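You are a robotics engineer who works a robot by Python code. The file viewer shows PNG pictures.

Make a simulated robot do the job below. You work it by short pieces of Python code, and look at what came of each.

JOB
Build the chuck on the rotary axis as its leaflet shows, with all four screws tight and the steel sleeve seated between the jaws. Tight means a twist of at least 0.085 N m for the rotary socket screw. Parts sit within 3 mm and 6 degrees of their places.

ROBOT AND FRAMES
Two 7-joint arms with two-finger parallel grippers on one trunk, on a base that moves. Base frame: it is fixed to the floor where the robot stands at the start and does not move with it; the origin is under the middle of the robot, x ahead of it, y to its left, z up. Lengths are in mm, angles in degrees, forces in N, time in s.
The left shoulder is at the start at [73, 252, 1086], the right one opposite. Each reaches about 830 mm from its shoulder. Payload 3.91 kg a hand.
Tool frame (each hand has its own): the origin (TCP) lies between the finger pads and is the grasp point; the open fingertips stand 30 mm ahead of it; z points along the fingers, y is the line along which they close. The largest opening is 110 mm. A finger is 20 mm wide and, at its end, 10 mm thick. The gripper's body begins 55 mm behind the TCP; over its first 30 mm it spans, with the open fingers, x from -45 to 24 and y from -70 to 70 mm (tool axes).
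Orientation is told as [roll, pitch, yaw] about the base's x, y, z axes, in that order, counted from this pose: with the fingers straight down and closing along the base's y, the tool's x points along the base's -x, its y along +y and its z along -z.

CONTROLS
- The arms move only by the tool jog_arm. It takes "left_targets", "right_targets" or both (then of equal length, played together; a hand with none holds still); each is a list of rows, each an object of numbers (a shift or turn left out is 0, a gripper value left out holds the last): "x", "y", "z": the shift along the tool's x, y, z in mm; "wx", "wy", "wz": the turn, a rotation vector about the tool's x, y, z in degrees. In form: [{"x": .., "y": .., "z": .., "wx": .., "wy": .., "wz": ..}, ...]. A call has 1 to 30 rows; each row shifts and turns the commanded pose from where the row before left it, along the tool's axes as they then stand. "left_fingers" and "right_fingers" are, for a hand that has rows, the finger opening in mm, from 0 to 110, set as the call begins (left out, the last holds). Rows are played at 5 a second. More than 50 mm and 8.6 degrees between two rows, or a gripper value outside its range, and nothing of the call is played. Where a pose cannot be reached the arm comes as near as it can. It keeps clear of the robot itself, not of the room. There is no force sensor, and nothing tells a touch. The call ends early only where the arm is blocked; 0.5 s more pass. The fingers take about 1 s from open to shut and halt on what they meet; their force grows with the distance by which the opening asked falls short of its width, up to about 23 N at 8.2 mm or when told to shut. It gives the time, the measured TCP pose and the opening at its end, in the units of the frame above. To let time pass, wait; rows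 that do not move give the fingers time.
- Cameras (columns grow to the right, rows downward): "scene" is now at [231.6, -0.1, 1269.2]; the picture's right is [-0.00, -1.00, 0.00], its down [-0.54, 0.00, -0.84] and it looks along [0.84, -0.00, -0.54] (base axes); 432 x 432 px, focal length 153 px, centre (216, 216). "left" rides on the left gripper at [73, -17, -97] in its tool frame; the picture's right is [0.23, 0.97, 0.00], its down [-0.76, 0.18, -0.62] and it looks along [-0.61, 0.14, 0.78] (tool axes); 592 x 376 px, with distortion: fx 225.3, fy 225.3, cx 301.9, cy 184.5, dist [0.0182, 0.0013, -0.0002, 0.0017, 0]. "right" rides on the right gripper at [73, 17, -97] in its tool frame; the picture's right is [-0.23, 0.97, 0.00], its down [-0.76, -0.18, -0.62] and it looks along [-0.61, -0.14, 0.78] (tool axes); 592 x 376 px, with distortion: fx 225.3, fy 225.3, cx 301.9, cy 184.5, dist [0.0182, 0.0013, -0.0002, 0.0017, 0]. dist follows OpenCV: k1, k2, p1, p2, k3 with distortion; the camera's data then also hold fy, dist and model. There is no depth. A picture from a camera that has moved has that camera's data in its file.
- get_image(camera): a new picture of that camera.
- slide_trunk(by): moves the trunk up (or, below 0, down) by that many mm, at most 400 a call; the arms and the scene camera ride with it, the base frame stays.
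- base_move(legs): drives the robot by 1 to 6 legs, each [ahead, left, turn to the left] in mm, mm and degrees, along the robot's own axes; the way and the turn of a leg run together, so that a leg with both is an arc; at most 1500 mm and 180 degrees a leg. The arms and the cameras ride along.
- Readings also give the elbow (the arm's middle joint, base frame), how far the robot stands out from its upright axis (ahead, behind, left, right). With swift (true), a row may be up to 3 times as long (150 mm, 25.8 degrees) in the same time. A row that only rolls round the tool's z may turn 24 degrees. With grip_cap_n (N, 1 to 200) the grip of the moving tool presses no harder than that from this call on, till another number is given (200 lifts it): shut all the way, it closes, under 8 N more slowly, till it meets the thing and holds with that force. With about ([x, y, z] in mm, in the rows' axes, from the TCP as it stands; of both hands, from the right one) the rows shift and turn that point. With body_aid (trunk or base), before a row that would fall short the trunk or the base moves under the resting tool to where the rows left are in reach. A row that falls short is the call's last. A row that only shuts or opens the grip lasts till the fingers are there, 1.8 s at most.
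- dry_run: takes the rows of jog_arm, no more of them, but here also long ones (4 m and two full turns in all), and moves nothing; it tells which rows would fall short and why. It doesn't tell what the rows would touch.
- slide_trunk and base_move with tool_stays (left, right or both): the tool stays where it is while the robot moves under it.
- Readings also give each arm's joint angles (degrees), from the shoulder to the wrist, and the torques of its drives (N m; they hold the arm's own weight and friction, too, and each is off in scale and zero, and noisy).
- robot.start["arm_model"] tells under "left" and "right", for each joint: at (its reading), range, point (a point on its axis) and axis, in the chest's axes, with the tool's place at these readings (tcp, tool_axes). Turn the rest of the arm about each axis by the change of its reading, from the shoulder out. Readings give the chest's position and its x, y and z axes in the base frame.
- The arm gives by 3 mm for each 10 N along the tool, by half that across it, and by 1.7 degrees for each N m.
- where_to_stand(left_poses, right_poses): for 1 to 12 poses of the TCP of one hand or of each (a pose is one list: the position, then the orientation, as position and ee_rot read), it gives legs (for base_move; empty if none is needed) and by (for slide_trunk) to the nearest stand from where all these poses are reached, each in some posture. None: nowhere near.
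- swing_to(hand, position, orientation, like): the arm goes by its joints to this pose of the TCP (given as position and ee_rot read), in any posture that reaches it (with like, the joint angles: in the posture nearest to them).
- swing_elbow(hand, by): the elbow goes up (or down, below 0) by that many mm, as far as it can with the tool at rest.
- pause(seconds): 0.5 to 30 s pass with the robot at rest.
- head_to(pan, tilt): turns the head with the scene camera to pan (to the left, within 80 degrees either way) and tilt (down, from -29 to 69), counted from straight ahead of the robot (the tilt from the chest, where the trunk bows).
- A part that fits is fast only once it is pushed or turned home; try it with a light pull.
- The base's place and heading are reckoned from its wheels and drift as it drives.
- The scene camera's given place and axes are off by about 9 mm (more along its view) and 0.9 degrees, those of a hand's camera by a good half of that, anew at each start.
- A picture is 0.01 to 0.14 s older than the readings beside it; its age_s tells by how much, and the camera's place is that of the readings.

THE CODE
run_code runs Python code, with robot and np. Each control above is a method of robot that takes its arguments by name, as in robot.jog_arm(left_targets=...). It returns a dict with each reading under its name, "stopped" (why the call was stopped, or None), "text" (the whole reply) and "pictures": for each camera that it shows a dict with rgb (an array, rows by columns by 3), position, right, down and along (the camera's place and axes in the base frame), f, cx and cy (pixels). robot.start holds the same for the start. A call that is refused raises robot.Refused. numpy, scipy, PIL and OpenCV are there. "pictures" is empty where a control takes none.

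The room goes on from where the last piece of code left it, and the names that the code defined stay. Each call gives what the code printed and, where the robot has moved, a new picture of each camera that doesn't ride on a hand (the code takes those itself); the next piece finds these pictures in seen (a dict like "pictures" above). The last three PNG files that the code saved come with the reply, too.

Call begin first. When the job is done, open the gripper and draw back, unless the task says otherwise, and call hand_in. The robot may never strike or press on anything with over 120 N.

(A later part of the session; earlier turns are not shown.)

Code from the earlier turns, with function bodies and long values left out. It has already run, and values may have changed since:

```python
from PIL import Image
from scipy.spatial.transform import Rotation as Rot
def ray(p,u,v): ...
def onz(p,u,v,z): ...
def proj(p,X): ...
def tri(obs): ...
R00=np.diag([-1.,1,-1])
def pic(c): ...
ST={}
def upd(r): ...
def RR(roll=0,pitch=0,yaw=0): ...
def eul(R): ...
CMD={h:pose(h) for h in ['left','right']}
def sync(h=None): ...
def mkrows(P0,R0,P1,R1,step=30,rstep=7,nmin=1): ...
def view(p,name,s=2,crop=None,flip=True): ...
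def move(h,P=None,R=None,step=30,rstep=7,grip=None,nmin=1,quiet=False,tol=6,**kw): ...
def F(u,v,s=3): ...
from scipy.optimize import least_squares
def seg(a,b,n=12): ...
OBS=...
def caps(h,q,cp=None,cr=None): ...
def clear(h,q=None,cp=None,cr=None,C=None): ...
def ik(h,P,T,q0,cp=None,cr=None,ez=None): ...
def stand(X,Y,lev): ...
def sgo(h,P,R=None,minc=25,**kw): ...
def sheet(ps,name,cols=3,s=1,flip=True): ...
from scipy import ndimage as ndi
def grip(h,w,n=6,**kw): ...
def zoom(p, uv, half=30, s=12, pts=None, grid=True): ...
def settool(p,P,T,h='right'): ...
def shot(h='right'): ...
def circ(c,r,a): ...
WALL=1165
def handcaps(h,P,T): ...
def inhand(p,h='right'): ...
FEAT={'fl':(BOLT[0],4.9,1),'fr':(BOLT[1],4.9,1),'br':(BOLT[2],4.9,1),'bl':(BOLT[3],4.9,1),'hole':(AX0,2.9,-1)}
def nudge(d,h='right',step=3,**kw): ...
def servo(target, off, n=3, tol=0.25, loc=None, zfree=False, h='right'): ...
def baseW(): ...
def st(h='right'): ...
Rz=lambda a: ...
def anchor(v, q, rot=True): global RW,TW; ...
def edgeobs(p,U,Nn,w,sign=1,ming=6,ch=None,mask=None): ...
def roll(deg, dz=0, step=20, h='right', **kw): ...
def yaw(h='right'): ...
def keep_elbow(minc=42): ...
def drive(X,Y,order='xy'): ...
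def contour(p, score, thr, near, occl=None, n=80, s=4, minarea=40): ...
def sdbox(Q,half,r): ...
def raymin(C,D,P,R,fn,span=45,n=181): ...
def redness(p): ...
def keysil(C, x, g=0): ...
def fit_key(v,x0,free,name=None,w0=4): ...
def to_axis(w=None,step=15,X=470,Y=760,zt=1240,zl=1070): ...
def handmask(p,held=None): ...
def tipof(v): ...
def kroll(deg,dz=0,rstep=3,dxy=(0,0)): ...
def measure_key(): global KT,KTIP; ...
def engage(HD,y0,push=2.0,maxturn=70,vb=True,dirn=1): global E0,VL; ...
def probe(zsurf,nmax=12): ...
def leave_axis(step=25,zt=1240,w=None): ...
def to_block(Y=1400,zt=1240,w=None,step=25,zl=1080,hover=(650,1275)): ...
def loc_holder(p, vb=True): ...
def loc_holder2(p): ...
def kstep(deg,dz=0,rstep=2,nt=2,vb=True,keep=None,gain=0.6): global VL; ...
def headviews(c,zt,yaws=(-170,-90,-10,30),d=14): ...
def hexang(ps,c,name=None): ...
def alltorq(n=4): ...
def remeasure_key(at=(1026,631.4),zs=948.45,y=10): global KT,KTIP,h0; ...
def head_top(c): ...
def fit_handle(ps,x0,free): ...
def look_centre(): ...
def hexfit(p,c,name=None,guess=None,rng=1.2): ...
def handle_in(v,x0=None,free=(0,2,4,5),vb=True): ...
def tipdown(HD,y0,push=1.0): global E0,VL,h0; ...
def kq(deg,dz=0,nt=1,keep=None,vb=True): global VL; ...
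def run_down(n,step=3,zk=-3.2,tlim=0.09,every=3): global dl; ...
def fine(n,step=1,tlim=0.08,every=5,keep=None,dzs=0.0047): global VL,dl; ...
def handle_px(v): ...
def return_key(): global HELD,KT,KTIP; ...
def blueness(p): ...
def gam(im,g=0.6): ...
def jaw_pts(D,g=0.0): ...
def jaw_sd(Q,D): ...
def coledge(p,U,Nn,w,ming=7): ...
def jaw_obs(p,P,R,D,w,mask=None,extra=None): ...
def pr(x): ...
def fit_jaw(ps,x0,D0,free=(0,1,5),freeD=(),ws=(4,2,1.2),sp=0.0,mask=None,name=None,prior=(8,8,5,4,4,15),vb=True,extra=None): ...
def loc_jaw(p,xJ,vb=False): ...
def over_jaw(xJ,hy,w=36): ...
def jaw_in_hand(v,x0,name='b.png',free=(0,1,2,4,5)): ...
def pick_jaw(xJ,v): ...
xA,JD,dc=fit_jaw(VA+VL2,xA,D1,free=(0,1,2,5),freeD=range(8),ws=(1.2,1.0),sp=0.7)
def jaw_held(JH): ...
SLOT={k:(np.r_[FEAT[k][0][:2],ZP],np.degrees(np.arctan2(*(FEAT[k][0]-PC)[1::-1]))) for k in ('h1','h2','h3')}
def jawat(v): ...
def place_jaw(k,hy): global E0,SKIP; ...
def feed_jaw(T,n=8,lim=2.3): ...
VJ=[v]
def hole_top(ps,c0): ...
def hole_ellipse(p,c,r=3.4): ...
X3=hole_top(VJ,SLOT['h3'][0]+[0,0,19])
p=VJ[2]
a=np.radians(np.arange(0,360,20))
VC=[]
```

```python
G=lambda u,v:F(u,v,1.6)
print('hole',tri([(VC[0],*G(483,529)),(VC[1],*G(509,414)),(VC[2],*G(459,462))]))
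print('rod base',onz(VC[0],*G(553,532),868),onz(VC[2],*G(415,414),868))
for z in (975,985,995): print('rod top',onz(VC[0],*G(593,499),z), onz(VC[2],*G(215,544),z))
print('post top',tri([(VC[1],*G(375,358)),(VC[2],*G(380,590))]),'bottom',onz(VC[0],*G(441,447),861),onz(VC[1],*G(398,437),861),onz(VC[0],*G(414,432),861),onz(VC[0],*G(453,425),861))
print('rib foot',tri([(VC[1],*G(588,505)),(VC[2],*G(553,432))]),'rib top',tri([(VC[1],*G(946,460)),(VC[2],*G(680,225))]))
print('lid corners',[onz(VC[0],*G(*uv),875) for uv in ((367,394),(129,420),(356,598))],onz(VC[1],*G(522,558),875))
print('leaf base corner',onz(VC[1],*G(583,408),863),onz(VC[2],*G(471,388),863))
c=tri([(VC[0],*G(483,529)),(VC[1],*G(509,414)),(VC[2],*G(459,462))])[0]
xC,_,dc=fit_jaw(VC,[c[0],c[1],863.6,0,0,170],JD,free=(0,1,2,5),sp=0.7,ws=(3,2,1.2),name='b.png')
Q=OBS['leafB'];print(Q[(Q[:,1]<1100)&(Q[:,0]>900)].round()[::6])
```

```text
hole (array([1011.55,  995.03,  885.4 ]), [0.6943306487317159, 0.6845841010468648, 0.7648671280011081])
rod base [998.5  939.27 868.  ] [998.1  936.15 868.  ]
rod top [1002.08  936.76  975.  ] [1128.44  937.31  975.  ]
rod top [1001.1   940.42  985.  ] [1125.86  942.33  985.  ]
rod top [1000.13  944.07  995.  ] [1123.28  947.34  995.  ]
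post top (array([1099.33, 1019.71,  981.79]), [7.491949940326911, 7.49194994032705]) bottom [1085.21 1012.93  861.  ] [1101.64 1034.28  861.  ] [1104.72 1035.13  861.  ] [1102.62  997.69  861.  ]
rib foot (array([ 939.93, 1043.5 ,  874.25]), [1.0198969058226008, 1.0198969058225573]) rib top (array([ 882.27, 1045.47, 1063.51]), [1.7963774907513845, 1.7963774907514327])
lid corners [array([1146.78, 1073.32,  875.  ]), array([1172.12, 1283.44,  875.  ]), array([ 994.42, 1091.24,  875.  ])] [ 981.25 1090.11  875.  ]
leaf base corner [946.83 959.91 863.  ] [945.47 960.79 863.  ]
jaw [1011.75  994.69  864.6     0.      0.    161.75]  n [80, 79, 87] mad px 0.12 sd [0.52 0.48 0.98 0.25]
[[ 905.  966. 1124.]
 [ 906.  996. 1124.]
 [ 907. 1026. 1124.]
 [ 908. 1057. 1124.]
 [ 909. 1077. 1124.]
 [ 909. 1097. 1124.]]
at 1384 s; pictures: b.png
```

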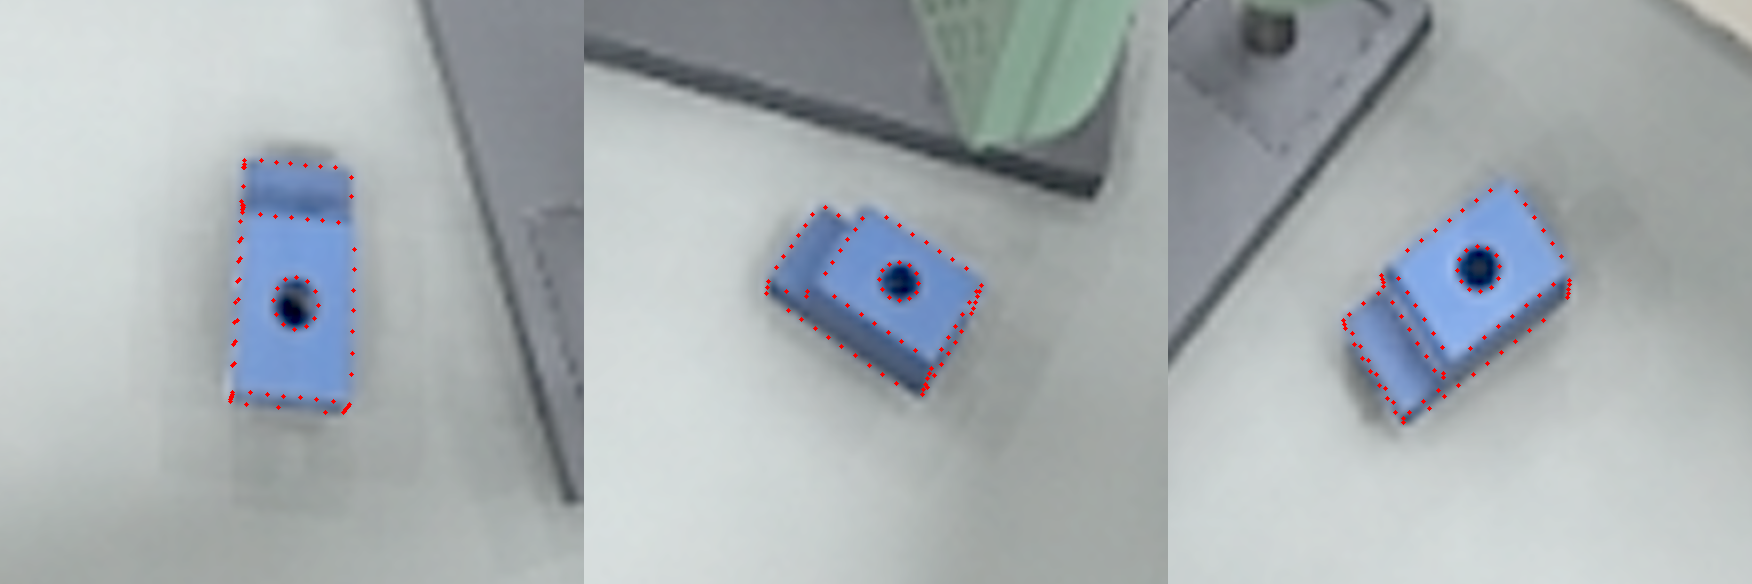

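```python
print(WALL,ST['trunk travel left (down, up)'],ST['chest position'],ST['chest axes'],ST['stands out'],baseW())
print(robot.start['arm_model']['right'])
```

```text
1165 [-458.0, 56.0] [989.6, 742.1, 1209.1] [[0.8094, -0.4866, -0.3289], [0.5153, 0.857, 0.0003], [0.2817, -0.1697, 0.9444]] [629.0, 280.0, 650.0, 422.0] (array([ 479.35, 1147.27]), np.float64(-0.6023770531210815))
{'at': [149.86, 34.48, -73.26, 101.34, -56.84, 115.16, -101.7], 'range': [[-66.0, 170.0], [-23.0, 147.0], [-147.0, 147.0], [2.0, 144.0], [-164.0, 164.0], [-115.0, 115.0], [-172.0, 172.0]], 'point': [[20.0, -182.0, 0.0], [20.0, -252.0, 0.0], [61.3, -308.5, 71.2], [158.5, -416.7, 255.7], [165.0, -341.7, 325.6], [152.7, -156.7, 421.9], [180.8, -156.6, 374.7]], 'axis': [[0.0, -1.0, 0.0], [0.8648, 0.0, -0.5021], [0.4139, -0.5661, 0.7129], [-0.91, -0.2375, 0.3398], [-0.0588, 0.8853, 0.4612], [-0.8413, 0.2047, -0.5002], [0.5113, 0.0014, -0.8594]], 'slides': [False, False, False, False, False, False, False], 'tcp': [249.8, -156.5, 258.6], 'tool_axes': [[-0.8594, 0.002, -0.5113], [0.001, 1.0, 0.0022], [0.5113, 0.0014, -0.8594]]}
at 1384 s; pictures: none, as the robot has not moved
```

```python
OBS['rodC']=seg([999.5,938,870],[999.5,938,982],20)
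OBS['postC']=np.concatenate([seg([x,y,860],[x,y,970],12) for x,y in ((1085,1013),(1102,1035),(1103,997),(1121,1018))])
OBS['ribB']=np.r_[seg([941,1043.5,870],[882,1045.5,1064],25),seg([882,1045.5,1064],[905,1045,1120],6)]
def best_stand(P,R,Xs=(475,),Ys=(950,1050,1150,1250),levs=(60,110,160),ezs=(1200,1280,1360,1450)):
    out=[];q0=np.array([137,19,-125,83,-59,71,-130.-np.degrees(np.arctan2((R@R00.T)[1,0],(R@R00.T)[0,0]))])
    for X in Xs:
        for Y in Ys:
            for lev in levs:
                cp,cr=stand(X,Y,lev)
                for ez in ezs:
                    q,e=ik('right',P,R,q0,cp,cr,ez)
                    if e>1: continue
                    C=caps('right',q,cp,cr);c=clear('right',C=C[:3])[0];out.append((c,X,Y,lev,ez,q.round(),C[0][2].round()))
    out.sort(key=lambda o:-o[0][0]);return out
Ra=RR(0,0,-108.25);Pa=np.r_[xC[:2],893]+Rz(xC[5])@[-4.4,-3,0]
print('end',clear('right',C=handcaps('right',Pa,Ra)))
for o in best_stand(Pa,Ra)[:8]: print(o)
for lean in (20,25):
    Rb=Rz(-18.25)@Rot.from_euler('y',lean,degrees=True).as_matrix()@R00;Pb=np.r_[xC[:2],870]-Rb[:,2]*30
    print('lean',lean,Pb,clear('right',C=handcaps('right',Pb,Rb)))
    for o in best_stand(Pb,Rb)[:4]: print(o)
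```

```text
end [(10, 'body', 'postC'), (12, 'body', 'rods'), (13, 'body', 'rodC'), (15, 'body', 'rods')]
((-10, 'fore', 'leafB'), 475, 1050, 60, 1280, array([ 143.,   -3., -147.,   81.,  -39.,   47.,  -23.]), array([ 844.,  829., 1276.]))
((-10, 'fore', 'leafB'), 475, 1050, 60, 1360, array([ 143.,   -3., -147.,   81.,  -39.,   47.,  -23.]), array([ 844.,  829., 1276.]))
((-10, 'fore', 'leafB'), 475, 1050, 60, 1450, array([ 143.,   -3., -147.,   81.,  -39.,   47.,  -23.]), array([ 844.,  829., 1276.]))
((-12, 'fore', 'leafB'), 475, 1050, 110, 1280, array([ 125.,   -4., -147.,   72.,  -43.,   47.,  -24.]), array([ 839.,  833., 1276.]))
((-12, 'fore', 'leafB'), 475, 1050, 110, 1360, array([ 125.,   -4., -147.,   72.,  -43.,   47.,  -24.]), array([ 839.,  833., 1276.]))
((-12, 'fore', 'leafB'), 475, 1050, 110, 1450, array([ 125.,   -4., -147.,   72.,  -43.,   47.,  -24.]), array([ 839.,  833., 1276.]))
((-13, 'fore', 'leafA'), 475, 950, 60, 1280, array([ 139.,  -18., -147.,   65.,  -30.,   53.,  -23.]), array([ 834.,  810., 1248.]))
((-13, 'fore', 'leafA'), 475, 950, 60, 1360, array([ 139.,  -18., -147.,   65.,  -30.,   53.,  -23.]), array([ 834.,  810., 1248.]))
lean 20 [1021.5   991.48  898.19] [(-15, 'body', 'postC'), (-15, 'body', 'postC'), (1, 'body', 'rodC'), (7, 'body', 'rods')]
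((6, 'fore', 'leafA'), 475, 1150, 60, 1280, array([ 136.,   11., -147.,   71.,  -28.,   67., -137.]), array([ 854.,  846., 1241.]))
((6, 'fore', 'leafA'), 475, 1150, 60, 1360, array([ 136.,   11., -147.,   71.,  -28.,   67., -137.]), array([ 854.,  846., 1241.]))
((6, 'fore', 'leafA'), 475, 1150, 60, 1450, array([ 136.,   11., -147.,   71.,  -28.,   67., -137.]), array([ 854.,  846., 1241.]))
((3, 'fore', 'leafA'), 475, 1150, 110, 1280, array([ 119.,    8., -147.,   59.,  -28.,   68., -140.]), array([ 846.,  863., 1242.]))
lean 25 [1023.79  990.72  897.19] [(-22, 'body', 'postC'), (-15, 'body', 'postC'), (4, 'neck', 'postC'), (5, 'wrist', 'wall')]
((-1, 'fore', 'leafA'), 475, 1150, 60, 1280, array([ 134.,   10., -147.,   65.,  -24.,   74., -140.]), array([ 859.,  851., 1225.]))
((-1, 'fore', 'leafA'), 475, 1150, 60, 1360, array([ 134.,   10., -147.,   65.,  -24.,   74., -140.]), array([ 859.,  851., 1225.]))
((-1, 'fore', 'leafA'), 475, 1150, 60, 1450, array([ 134.,   10., -147.,   65.,  -24.,   74., -140.]), array([ 859.,  851., 1225.]))
((-8, 'fore', 'leafA'), 475, 1050, 60, 1280, array([ 131.,   -3., -147.,   56.,  -17.,   75., -136.]), array([ 864.,  827., 1211.]))
at 1384 s; pictures: none, as the robot has not moved
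```

```python
upd(robot.head_to(pan=0,tilt=69));p=pic('scene');view(p,'a.png',3,flip=False);print(p['position'],p['along'])
upd(robot.head_to(pan=0,tilt=35))
def stand2(X,Y,lev,hd):
    cp,cr=stand(0,0,lev);return Rz(hd)@cp+[X,Y,0],Rz(hd)@cr
def best_stand(P,R,Xs=(475,),Ys=(1000,1050,1100,1150,1200),levs=(60,110),hds=(0,)):
    out=[];q0=np.array([137,5,-140,75,-40,55,-130.-np.degrees(np.arctan2((R@R00.T)[1,0],(R@R00.T)[0,0]))])
    for X in Xs:
        for Y in Ys:
            for lev in levs:
                for hd in hds:
                    cp,cr=stand2(X,Y,lev,hd);q,e=ik('right',P,R,q0,cp,cr,1450)
                    if e>1: continue
                    C=caps('right',q,cp,cr);c=clear('right',C=C[:3])[0];out.append((c,X,Y,lev,hd,q.round(),C[0][2].round()))
    out.sort(key=lambda o:-o[0][0]);return out
for yw,lean in ((-108,0),(-116,6),(-118,10)):
    R=Rz(yw)@Rot.from_euler('x',-lean,degrees=True).as_matrix()@R00;P=np.r_[xC[:2],874]+Rz(xC[5])@[-0.5,-2,0]-R[:,2]*30
    print(yw,lean,P,R[:,2],clear('right',C=handcaps('right',P,R)))
    for hd in (0,15): print('   ',best_stand(P,R,hds=(hd,))[0])
```

```text
[ 615.52 1145.19 1342.8 ] [ 0.36 -0.   -0.93]
-108 0 [1012.85  996.43  904.  ] [ 0.  0. -1.] [(11, 'body', 'rods'), (12, 'body', 'postC'), (12, 'body', 'rodC'), (17, 'body', 'rods')]
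    ((-10, 'fore', 'leafB'), 475, 1050, 60, 0, array([ 145.,   -3., -147.,   83.,  -38.,   47.,  -24.]), array([ 839.,  829., 1286.]))
    ((11, 'fore', 'leafB'), 475, 1000, 60, 15, array([ 147.,   12., -147.,   96.,  -51.,   45.,   -6.]), array([ 899.,  795., 1298.]))
-116 6 [1015.67  995.06  903.84] [-0.09  0.05 -0.99] [(10, 'body', 'rodC'), (10, 'cam', 'postC'), (11, 'body', 'rods'), (15, 'body', 'postC')]
    ((5, 'fore', 'leafA'), 475, 1000, 60, 0, array([ 141.,  -10., -147.,   71.,  -27.,   54.,  -23.]), array([ 842.,  814., 1264.]))
    ((29, 'fore', 'leafB'), 475, 1000, 60, 15, array([ 146.,   13., -147.,   92.,  -43.,   47.,   -7.]), array([ 904.,  787., 1289.]))
-118 10 [1017.45  993.99  903.54] [-0.15  0.08 -0.98] [(4, 'cam', 'postC'), (10, 'body', 'rodC'), (10, 'body', 'rods'), (16, 'body', 'postC')]
    ((13, 'fore', 'leafA'), 475, 1100, 60, 0, array([ 142.,    6., -147.,   80.,  -32.,   54.,  -27.]), array([ 847.,  826., 1271.]))
    ((40, 'fore', 'leafB'), 475, 1000, 60, 15, array([ 144.,   14., -147.,   90.,  -38.,   49.,  -11.]), array([ 907.,  781., 1283.]))
at 1387 s; pictures: scene, a.png
```

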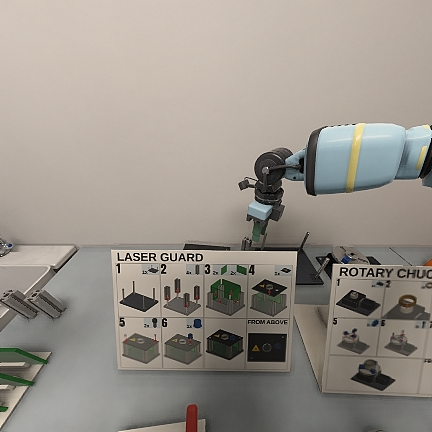

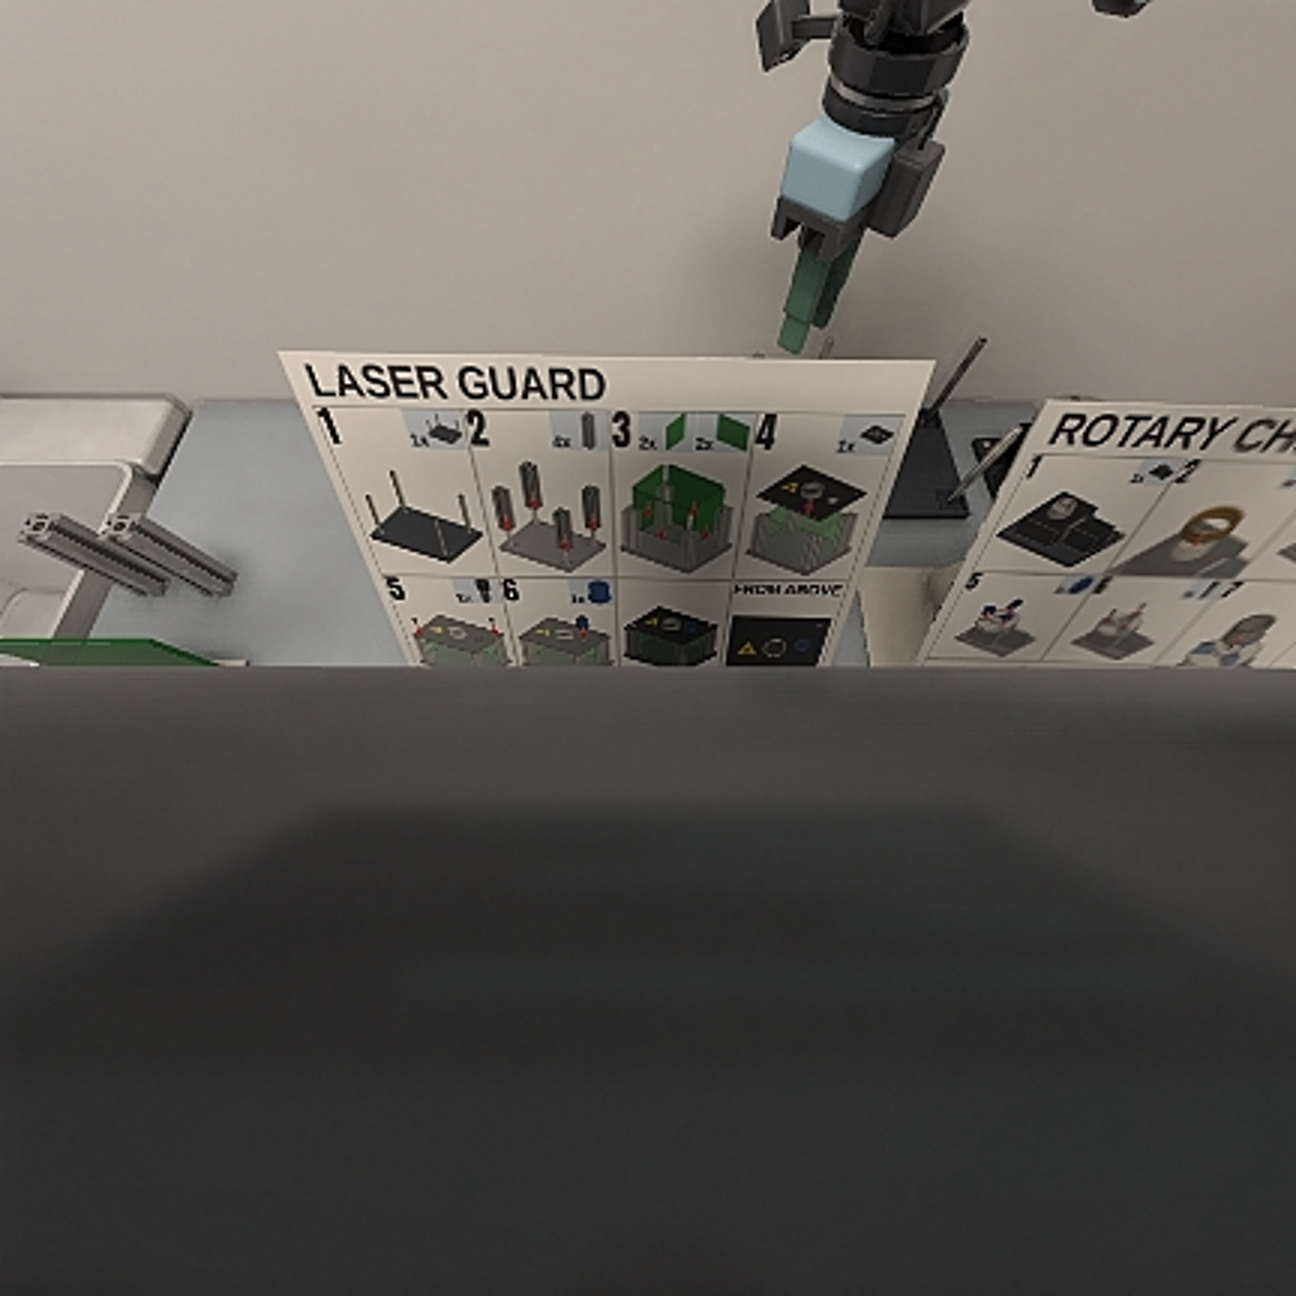

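```python
sync('left');print(CMD['left'][0],eul(CMD['left'][1]),ST['left_joint angles']);LP0=CMD['left']
for P,R in (([640,1560,1120],RR(0,0,-95)),([600,1540,1080],RR(0,-25,-95))):
    print(robot.dry_run(left_targets=mkrows(*CMD['left'],np.array(P,float),R,50,8.5)[:30])['text'][:300])
```

```text
[ 737.48 1592.84 1197.2 ] [ -0.3 -14.8  -0.8] [103.3, 106.8, -44.9, 132.7, -67.8, 103.9, -149.1]
left hand would fall short: row 5, 6, 7, 8, 9, 10, 11, 12 (row 5: joint 6, 7 at its end (1 is at the shoulder); short by 10.0 mm and 8.0 degrees; the last pose is in reach with the trunk moved by -100.0 mm; with body_aid the robot looks for a place from which the rows are in reach)
left hand would fall short: row 4, 5, 6, 7, 8, 9, 10, 11, 12 (row 4: joint 6, 7 at its end (1 is at the shoulder); short by 5.0 mm and 3.0 degrees; the last pose is in reach with the trunk moved by -100.0 mm; with body_aid the robot looks for a place from which the rows are in reach)
at 1387 s; pictures: scene
```

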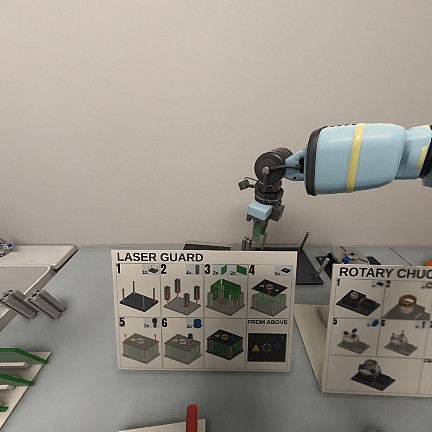

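```python
move('left',[690,1570,1130],RR(0,5,0),quiet=True)
roll(-200,h='left',step=22);p=shot('left');PL=p;view(p,'a.png',3);print(p['position'],p['along'])
```

```text
[ 761.69 1610.06 1222.6 ] [-0.59 -0.35 -0.73]
at 1391 s; pictures: scene, a.png
```

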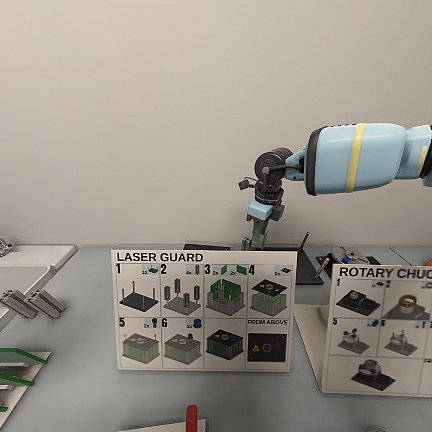

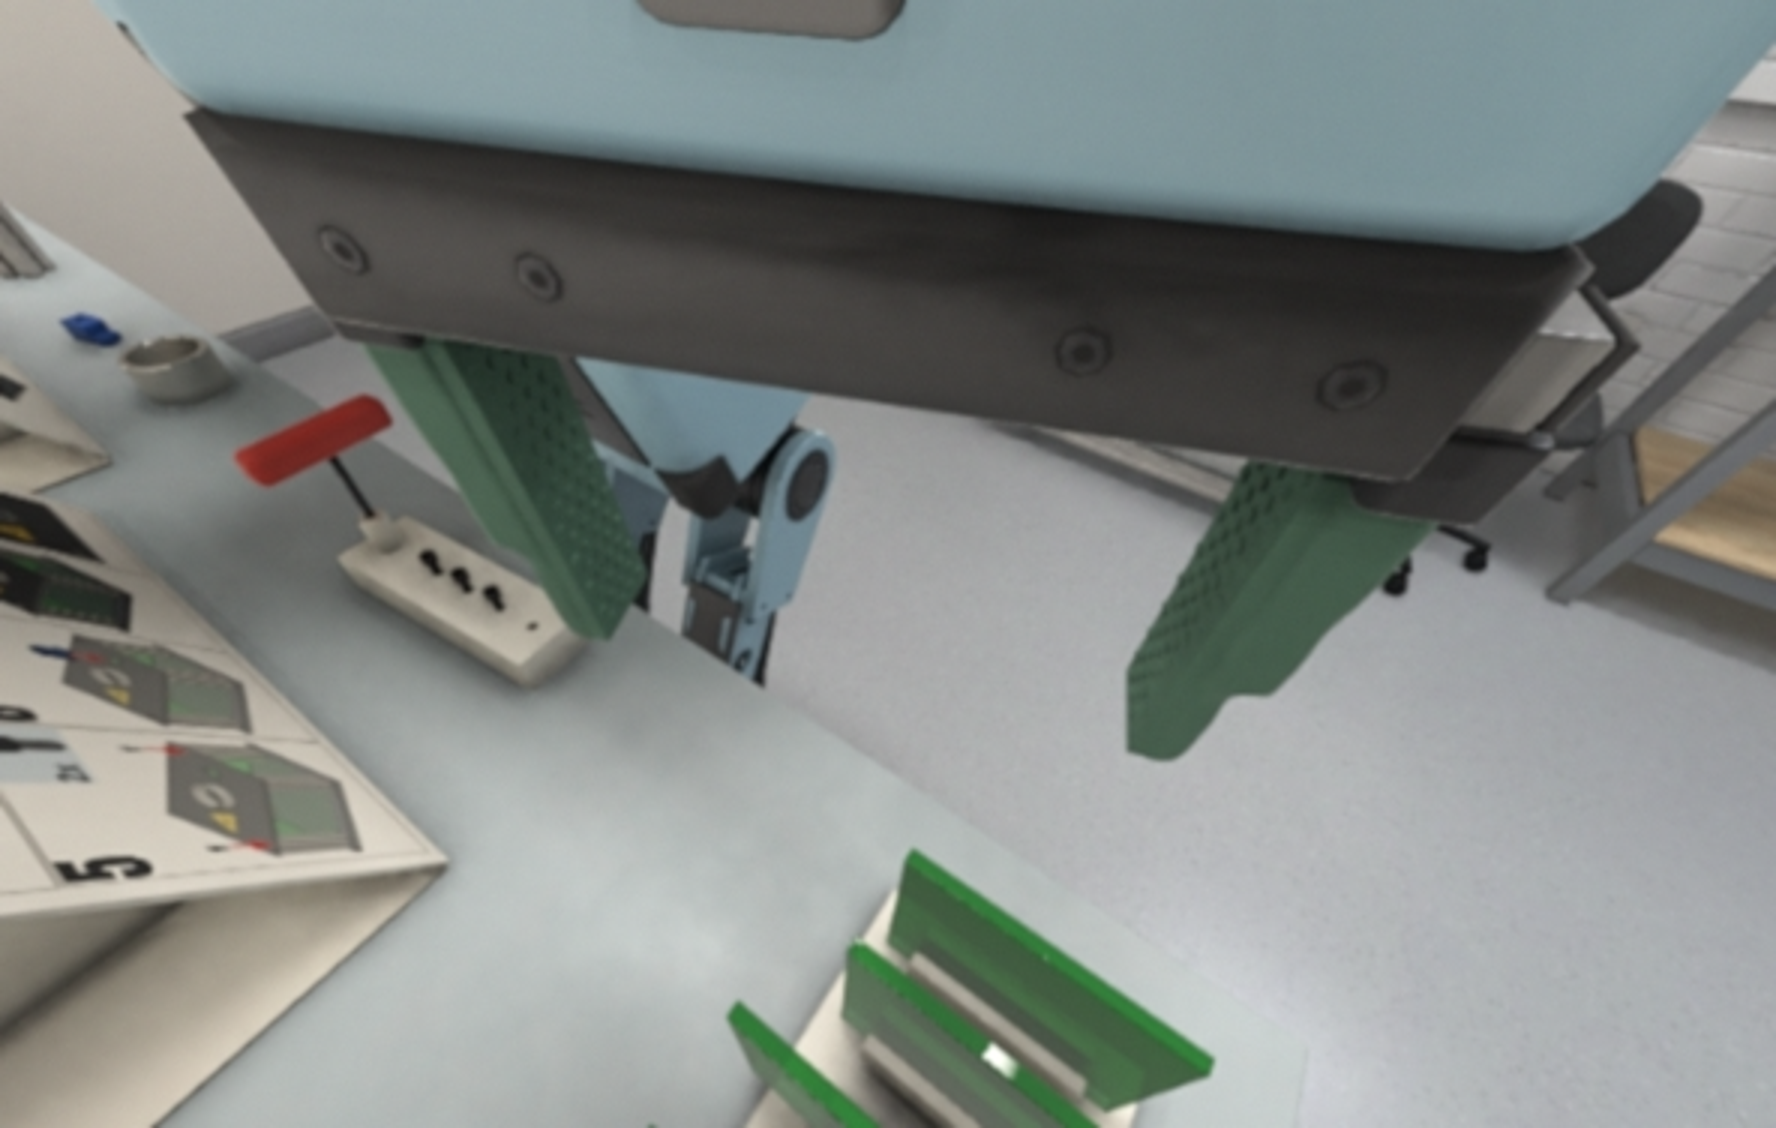

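```python
roll(-65,h='left',step=22)
P=np.array([600,1600,1090.]);R=RR(0,-22,265)
r=robot.dry_run(left_targets=mkrows(*CMD['left'],P,R,50,8.5)[:30]);print(r['text'][:300])
if 'every row is in reach' in r['text']: move('left',P,R,quiet=True)
p=shot('left');PL=p;view(p,'a.png',3);print(p['position'],p['along'],ST['left_joint angles'])
```

```text
every row is in reach
[ 592.59 1704.24 1151.8 ] [ 0.07 -0.87 -0.5 ] [83.9, 143.1, -69.3, 137.1, -50.7, 82.6, 77.9]
at 1393 s; pictures: scene, a.png
```

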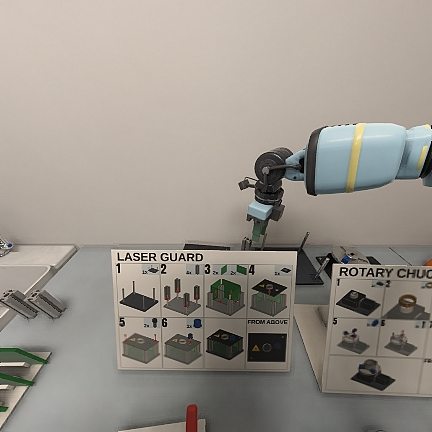

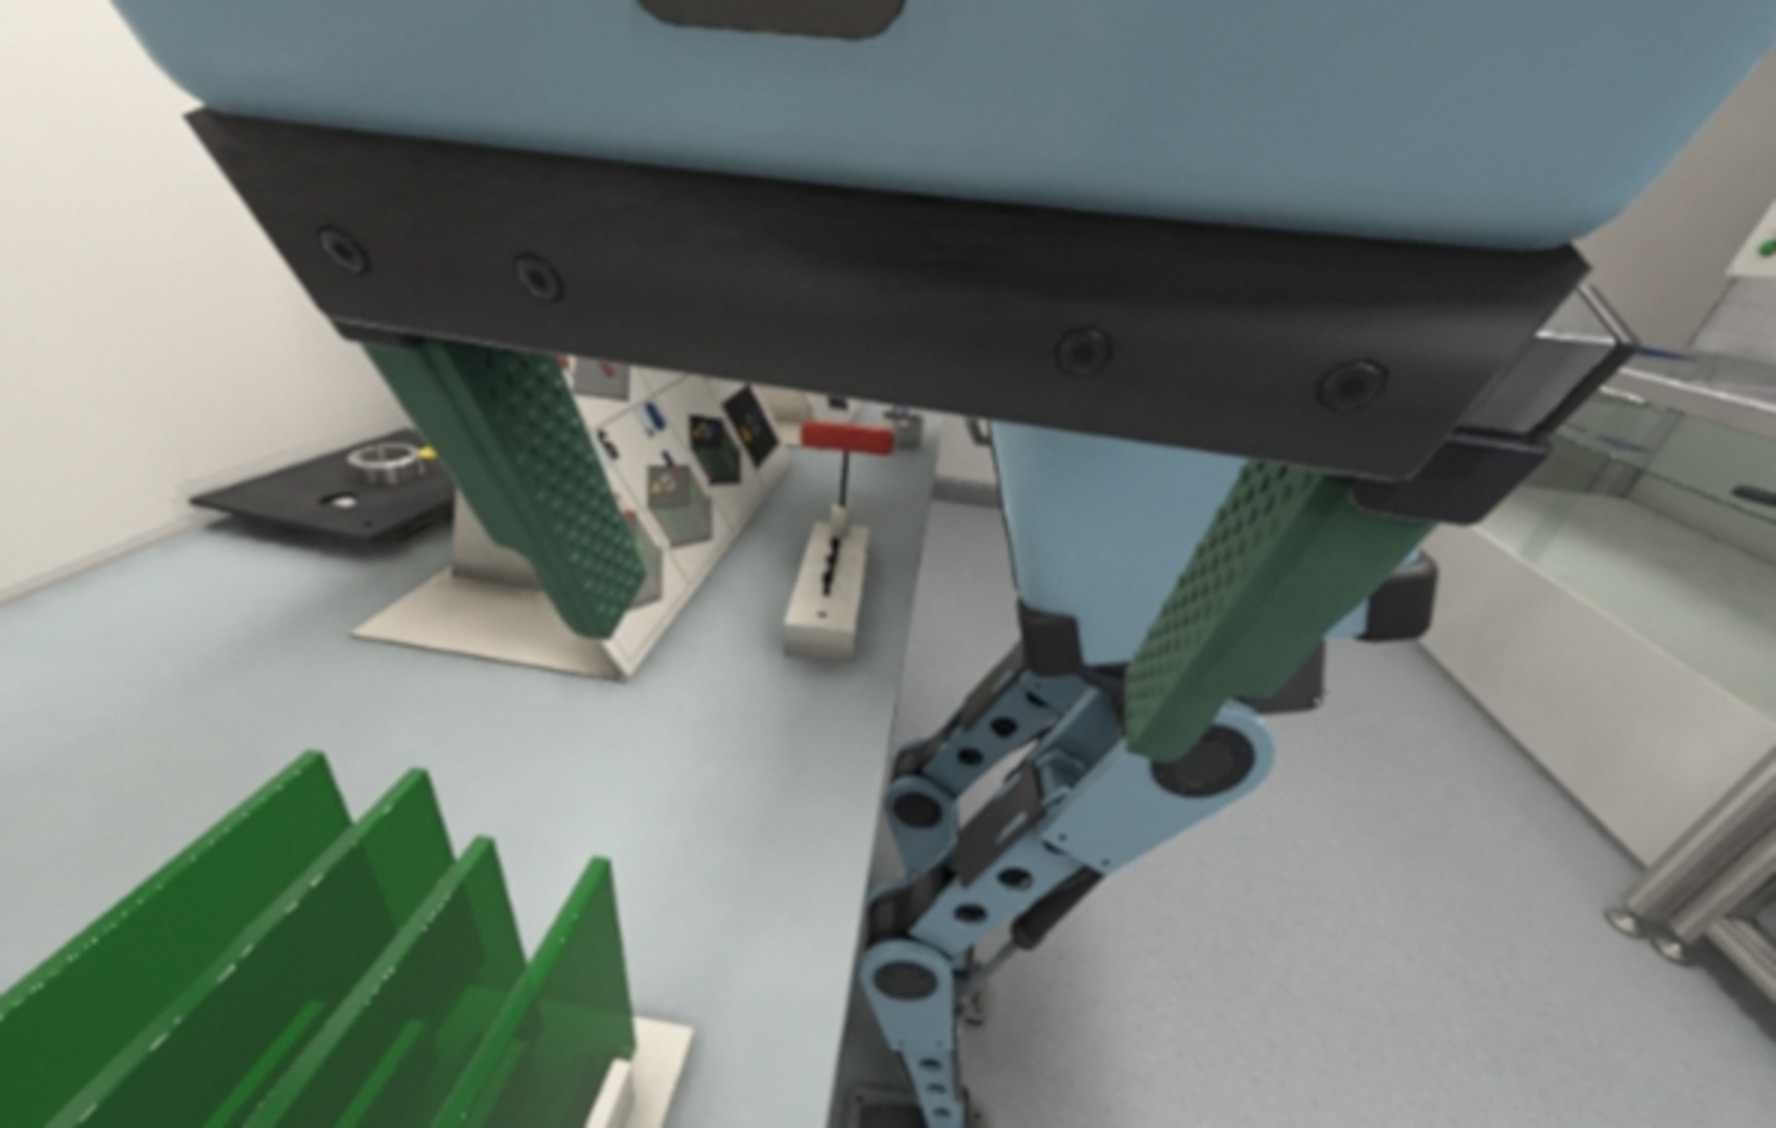

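```python
def ony(p,u,v,Y):
    o,r=ray(p,u,v);return o+r*(Y-o[1])/r[1]
for uv in ((993,430),(1005,510),(1020,600),(1025,670)): print([ony(PL,*F(*uv),Y).round() for Y in (1150,1250)])
print('edge',onz(PL,*F(915,600),860.6),onz(PL,*F(870,880),860.6),'knee',ony(PL,*F(862,980),1290))
for yw,lean in ((-110,0),(-114,3)):
    R=Rz(yw)@Rot.from_euler('x',-lean,degrees=True).as_matrix()@R00;P=np.r_[xC[:2],874]+Rz(xC[5])@[-0.5,-2,0]-R[:,2]*30
    print(yw,lean,P,clear('right',C=handcaps('right',P,R)))
    for hd in (15,22):
        for lev in (60,110): print('   ',best_stand(P,R,hds=(hd,),levs=(lev,),Ys=(900,950,1000,1050))[0])
```

```text
[array([ 543., 1150.,  984.]), array([ 552., 1250., 1015.])]
[array([ 520., 1150.,  915.]), array([ 533., 1250.,  958.])]
[array([ 490., 1150.,  826.]), array([ 508., 1250.,  885.])]
[array([ 469., 1150.,  747.]), array([ 491., 1250.,  820.])]
edge [ 587.81 1231.69  860.6 ] [ 592.65 1492.59  860.6 ] knee [ 586.5  1290.    418.65]
-110 0 [1012.85  996.43  904.  ] [(11, 'body', 'rodC'), (11, 'body', 'rods'), (13, 'body', 'postC'), (17, 'body', 'rods')]
    ((11, 'fore', 'leafB'), 475, 1000, 60, 15, array([ 147.,   12., -147.,   96.,  -51.,   45.,   -4.]), array([ 899.,  795., 1298.]))
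    ((10, 'fore', 'leafB'), 475, 1000, 110, 15, array([ 130.,   10., -147.,   88.,  -54.,   44.,   -5.]), array([ 897.,  803., 1305.]))
    ((20, 'fore', 'leafB'), 475, 1000, 60, 22, array([ 149.,   24., -147.,  104.,  -62.,   46.,    5.]), array([ 929.,  778., 1296.]))
    ((19, 'fore', 'leafB'), 475, 1000, 110, 22, array([ 132.,   21., -147.,   96.,  -64.,   44.,    4.]), array([ 926.,  791., 1307.]))
-114 3 [1014.29  995.8   903.96] [(11, 'body', 'rodC'), (11, 'body', 'rods'), (16, 'body', 'postC'), (16, 'body', 'rods')]
    ((20, 'fore', 'leafB'), 475, 1000, 60, 15, array([ 146.,   12., -147.,   94.,  -47.,   46.,   -5.]), array([ 901.,  791., 1294.]))
    ((19, 'fore', 'leafB'), 475, 1050, 110, 15, array([ 131.,   19., -147.,   92.,  -56.,   45.,   -6.]), array([ 900.,  801., 1303.]))
    ((29, 'fore', 'leafB'), 475, 1000, 60, 22, array([ 148.,   24., -147.,  102.,  -58.,   47.,    4.]), array([ 930.,  774., 1292.]))
    ((27, 'fore', 'leafB'), 475, 1000, 110, 22, array([ 131.,   22., -147.,   95.,  -59.,   44.,    3.]), array([ 927.,  787., 1304.]))
at 1393 s; pictures: none, as the robot has not moved
```

```python
move('left',[690,1570,1150],RR(0,5,265),quiet=True);roll(265,h='left',step=22);move('left',*LP0,quiet=True);print(ST['left_joint angles'])
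sgo('right',[1030,1005,1150],RR(0,0,-115),quiet=True);sgo('right',[1010,990,1225],RR(0,0,-115),quiet=True)
r=upd(robot.base_move(legs=[[0,-140,0],[0,0,20]]));print(r['stopped'],baseW());sync();print(CMD['right'][0],yaw())
sgo('right',[1035,1000,1200],RR(0,0,-113),quiet=True);upd(robot.swing_elbow(hand='right',by=60))
sgo('right',[1030,998,1080],RR(0,0,-113),quiet=True);upd(robot.swing_elbow(hand='right',by=90));st()
v=shot();c=onz(v,*proj(v,xC[:3]+[0,0,18.5])[0],883);m=ndi.binary_opening(blueness(v)>28);m[180:]=False;yy,xx=np.nonzero(m);c=onz(v,xx.mean(),yy.mean(),876);print(c)
x,_,_=fit_jaw([v],[c[0]-2.5,c[1]+1,xC[2],0,0,xC[5]],JD,ws=(4,3,2,1.2));print(x-xC);view(v,'a.png',2)
```

```text
[88.5, 113.2, -34.5, 132.4, -64.9, 96.3, -152.9]
None (array([ 479.01, 1007.72]), np.float64(18.49762294687892))
[1032.91 1033.89 1224.8 ] -96.00237705312105
  elbow [ 861.71  776.13 1404.6 ] q [153.4, 18.7, -146.4, 92.2, -42.2, 60.0, -10.4] [(35, 'body', 'leafB'), (46, 'body', 'leafB'), (48, 'body', 'leafB')]
[1016.41  988.54  876.  ]
jaw [1012.64  989.99  864.6     0.      0.    160.46]  n [88] mad px 0.17 sd [0.07 0.08 0.47]
[ 0.88 -4.7   0.    0.    0.   -1.28]
at 1410 s; pictures: scene, a.png
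```

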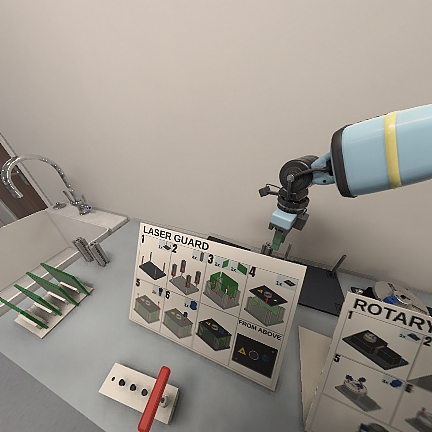

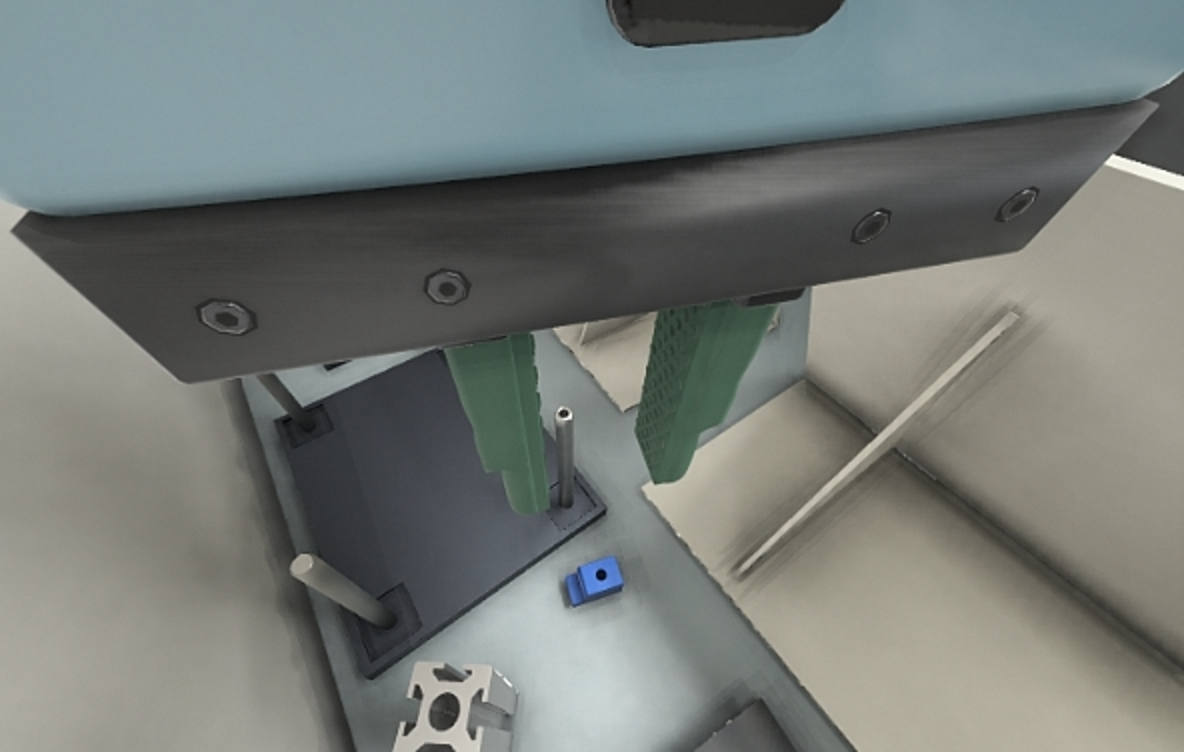

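```python
a=xC[5]-x[5];q=settool(v,xC[:3]+Rz(a)@(v['tcp']-x[:3]),Rz(a)@v['T']);anchor(v,q)
G2=lambda u,w:F(u,w,2)
print('rod top',tri([(VC[0],*G(593,499)),(q,*G2(564,413))]),'base',onz(q,*G2(567,503),868))
print('rod2 top',tri([(VC[2],*G(215,544)),(q,*G2(302,567))]),onz(q,*G2(385,617),868))
for z in (960,970,980): print('post',z,[onz(q,*G2(*uv),z).round() for uv in ((415,662),(492,665),(443,712))])
print('post foot',onz(q,*G2(518,692),861),onz(q,*G2(507,745),861))
print('rib',onz(q,*G2(742,572),874),tri([(q,*G2(1015,316)),(VC[2],*G(680,225))]))
```

```text
anchored by [-1.01  5.09  0.  ] 1.28
rod top (array([1001.13,  940.25,  984.18]), [0.13330394135446233, 0.13330394135443052]) base [999.64 938.99 868.  ]
rod2 top (array([1125.65,  946.12,  990.62]), [1.570718862204064, 1.5707188622039723]) [1130.79  936.59  868.  ]
post 960 [array([1109.,  994.,  960.]), array([1084., 1012.,  960.]), array([1106., 1015.,  960.])]
post 970 [array([1107.,  996.,  970.]), array([1083., 1014.,  970.]), array([1104., 1017.,  970.])]
post 980 [array([1105.,  999.,  980.]), array([1083., 1016.,  980.]), array([1103., 1019.,  980.])]
post foot [1083.62 1014.54  861.  ] [1099.89 1031.34  861.  ]
rib [ 934.46 1042.74  874.  ] (array([ 952.83, 1045.31, 1107.55]), [0.5142600350484989, 0.5142600350483344])
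at 1410 s; pictures: none, as the robot has not moved
```

```python
OBS['rodC']=seg([1000,939.3,870],[1001,940.2,984],24)
OBS['rods']=OBS['rods'][~((OBS['rods'][:,1]>900)&(OBS['rods'][:,0]<1050))]
RC=Rz(-113)@Rot.from_euler('x',-2.5,degrees=True).as_matrix()@R00;PCg=np.r_[xC[:2],875.8]+Rz(xC[5])@[-0.5,-2,0]-RC[:,2]*30;print(PCg)
grip('right',38)
for z in (1020,975,945):
    sgo('right',PCg+[0,0,z-PCg[2]],RC,quiet=True,step=10,minc=8);upd(robot.swing_elbow(hand='right',by=90))
    v=servo(PCg+[0,0,z-PCg[2]],[0,0,0],2,loc=lambda p:loc_jaw(p,xC,True),zfree=True);print(clear('right'),ST['right_joint angles'])
view(v,'a.png',2);view(pic('scene'),'b.png',4,crop=(216,100,432,316),flip=False)
```

```text
[1014.06  995.92  905.77]
jaw [1011.67  994.78  864.6     0.      0.    161.95]  n [90] mad px 0.18 sd [0.06 0.06 0.34]
   point [1013.36  993.37 1020.25] error [ 0.7   2.55 -0.25]
jaw [1010.67  994.73  864.6     0.      0.    161.87]  n [90] mad px 0.16 sd [0.06 0.06 0.34]
   point [1014.04  995.99 1020.53] error [ 0.02 -0.07 -0.53]
[(25, 'body', 'leafB'), (37, 'body', 'leafB'), (43, 'body', 'ribB'), (49, 'body', 'leafB')] [145.9, 23.2, -142.6, 96.5, -51.3, 56.4, -2.6]
jaw [1010.59  994.99  864.6     0.      0.    162.18]  n [90] mad px 0.12 sd [0.05 0.05 0.3 ]
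   point [1012.79  993.39  973.56] error [1.27 2.53 1.44]
jaw [1011.06  995.47  864.6     0.      0.    162.23]  n [89] mad px 0.12 sd [0.05 0.05 0.3 ]
   point [1014.06  996.13  975.13] error [ 0.   -0.2  -0.13]
[(35, 'wrist', 'leafB'), (44, 'body', 'leafB'), (49, 'body', 'rodC'), (49, 'fore', 'leafB')] [139.2, 21.4, -144.6, 95.2, -54.0, 50.9, -1.7]
jaw [1010.74  994.37  864.6     0.      0.    162.53]  n [84] mad px 0.14 sd [0.05 0.04 0.27]
   point [1012.97  993.73  945.13] error [ 1.09  2.2  -0.13]
jaw [1011.11  995.02  864.6     0.      0.    162.27]  n [79] mad px 0.11 sd [0.04 0.05 0.29]
   point [1014.25  995.63  945.22] error [-0.19  0.29 -0.22]
[(23, 'body', 'rodC'), (32, 'wrist', 'leafB'), (35, 'fore', 'leafB'), (37, 'body', 'postC')] [135.1, 21.6, -144.0, 94.3, -57.7, 49.1, 0.2]
at 1422 s; pictures: scene, a.png, b.png
```

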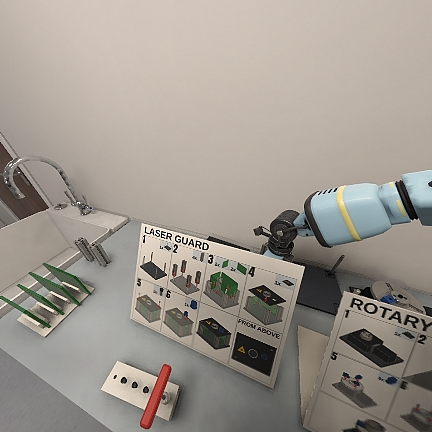

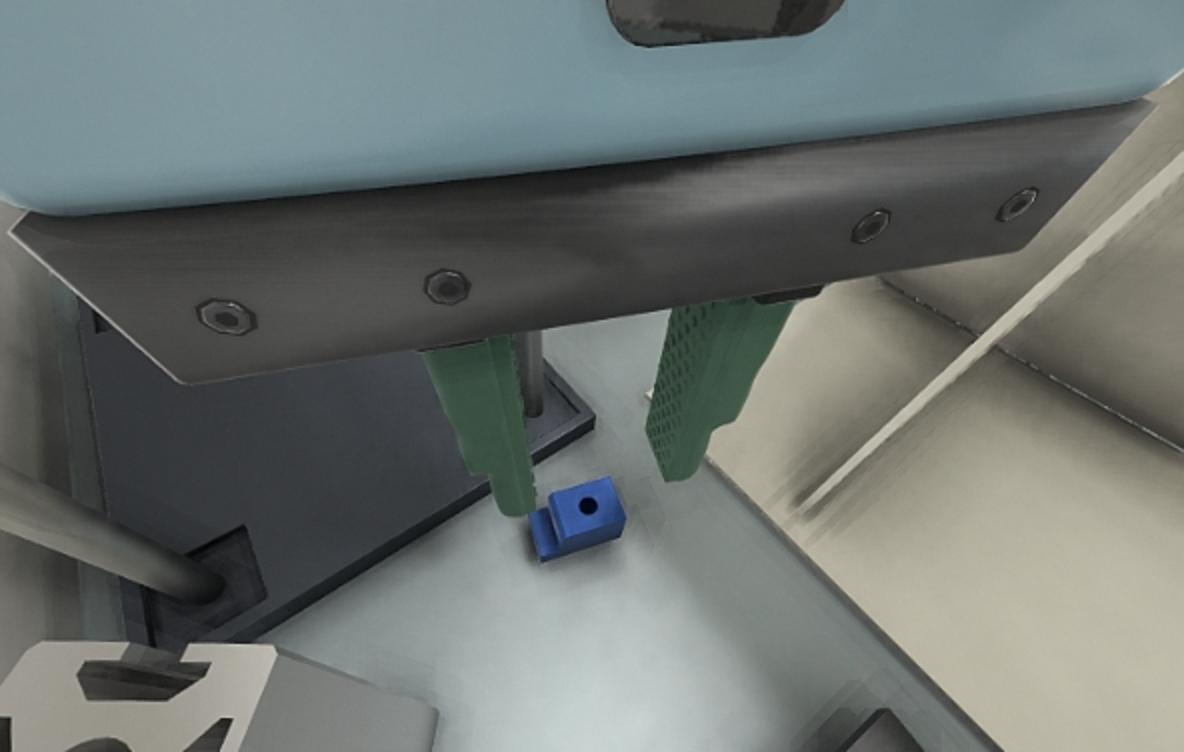

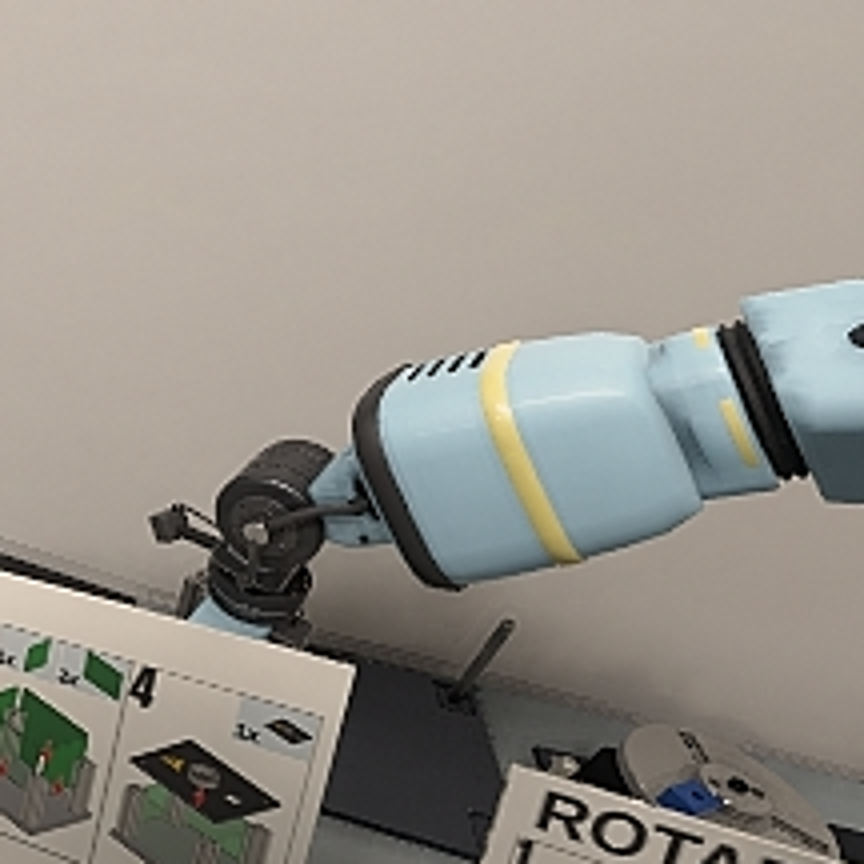

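```python
c1=tri([(q,*G2(492,665)),(v,*G2(275,646))]);c2=tri([(q,*G2(415,662)),(v,*G2(32,643))]);print(c1,c2,onz(v,*G2(437,711),861))
for c in (c1[0],c2[0],c1[0]+[17,21,0],c2[0]+[17,21,0],np.array([1001,940.2,984])): print((c-PCg)@RC)
print(inhand(v)['position'])
```

```text
(array([1083.19, 1014.21,  970.34]), [0.043630724610616345, 0.043630724610483174]) (array([1106.93,  995.91,  968.93]), [0.2459054091661066, 0.24590540916644216]) [1083.73 1014.47  861.  ]
[ 43.84  53.62 -66.97]
[ 36.28  82.66 -66.83]
[ 69.82  61.05 -67.29]
[ 62.25  90.09 -67.15]
[-56.4    6.33 -78.58]
[-62.32  20.36  94.28]
at 1422 s; pictures: none, as the robot has not moved
```

```python
for z in (925,PCg[2]):
    nudge([0,0,z-v['tcp'][2]],step=4)
    v=servo(PCg+[0,0,z-PCg[2]],[0,0,0],2,loc=lambda p:loc_jaw(p,xC,True),zfree=True,tol=0.6);print(clear('right'))
x,_,_=fit_jaw([v],xC,JD,free=(0,1,2,5));view(v,'a.png',2);view(pic('scene'),'b.png',4,crop=(216,100,432,316),flip=False)
```

```text
jaw [1011.22  996.02  864.6     0.      0.    162.42]  n [75] mad px 0.26 sd [0.05 0.06 0.36]
   point [1014.23  995.39  924.2 ] error [-0.17  0.53  0.8 ]
[(12, 'body', 'rodC'), (21, 'body', 'postC'), (27, 'body', 'rodC'), (30, 'fore', 'leafB')]
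jaw [1011.55  995.19  864.6     0.      0.    162.45]  n [64] mad px 0.16 sd [0.05 0.05 0.3 ]
   point [1014.6   995.55  906.97] error [-0.54  0.37 -1.2 ]
jaw [1011.59  995.22  864.6     0.      0.    162.07]  n [60] mad px 0.14 sd [0.04 0.05 0.29]
   point [1014.34  995.46  907.25] error [-0.29  0.46 -1.48]
[(10, 'body', 'rodC'), (14, 'body', 'postC'), (17, 'body', 'rodC'), (21, 'cam', 'postC')]
jaw [1011.42  994.33  863.68    0.      0.    162.17]  n [63] mad px 0.09 sd [0.12 0.13 0.31 0.28]
at 1425 s; pictures: scene, a.png, b.png
```

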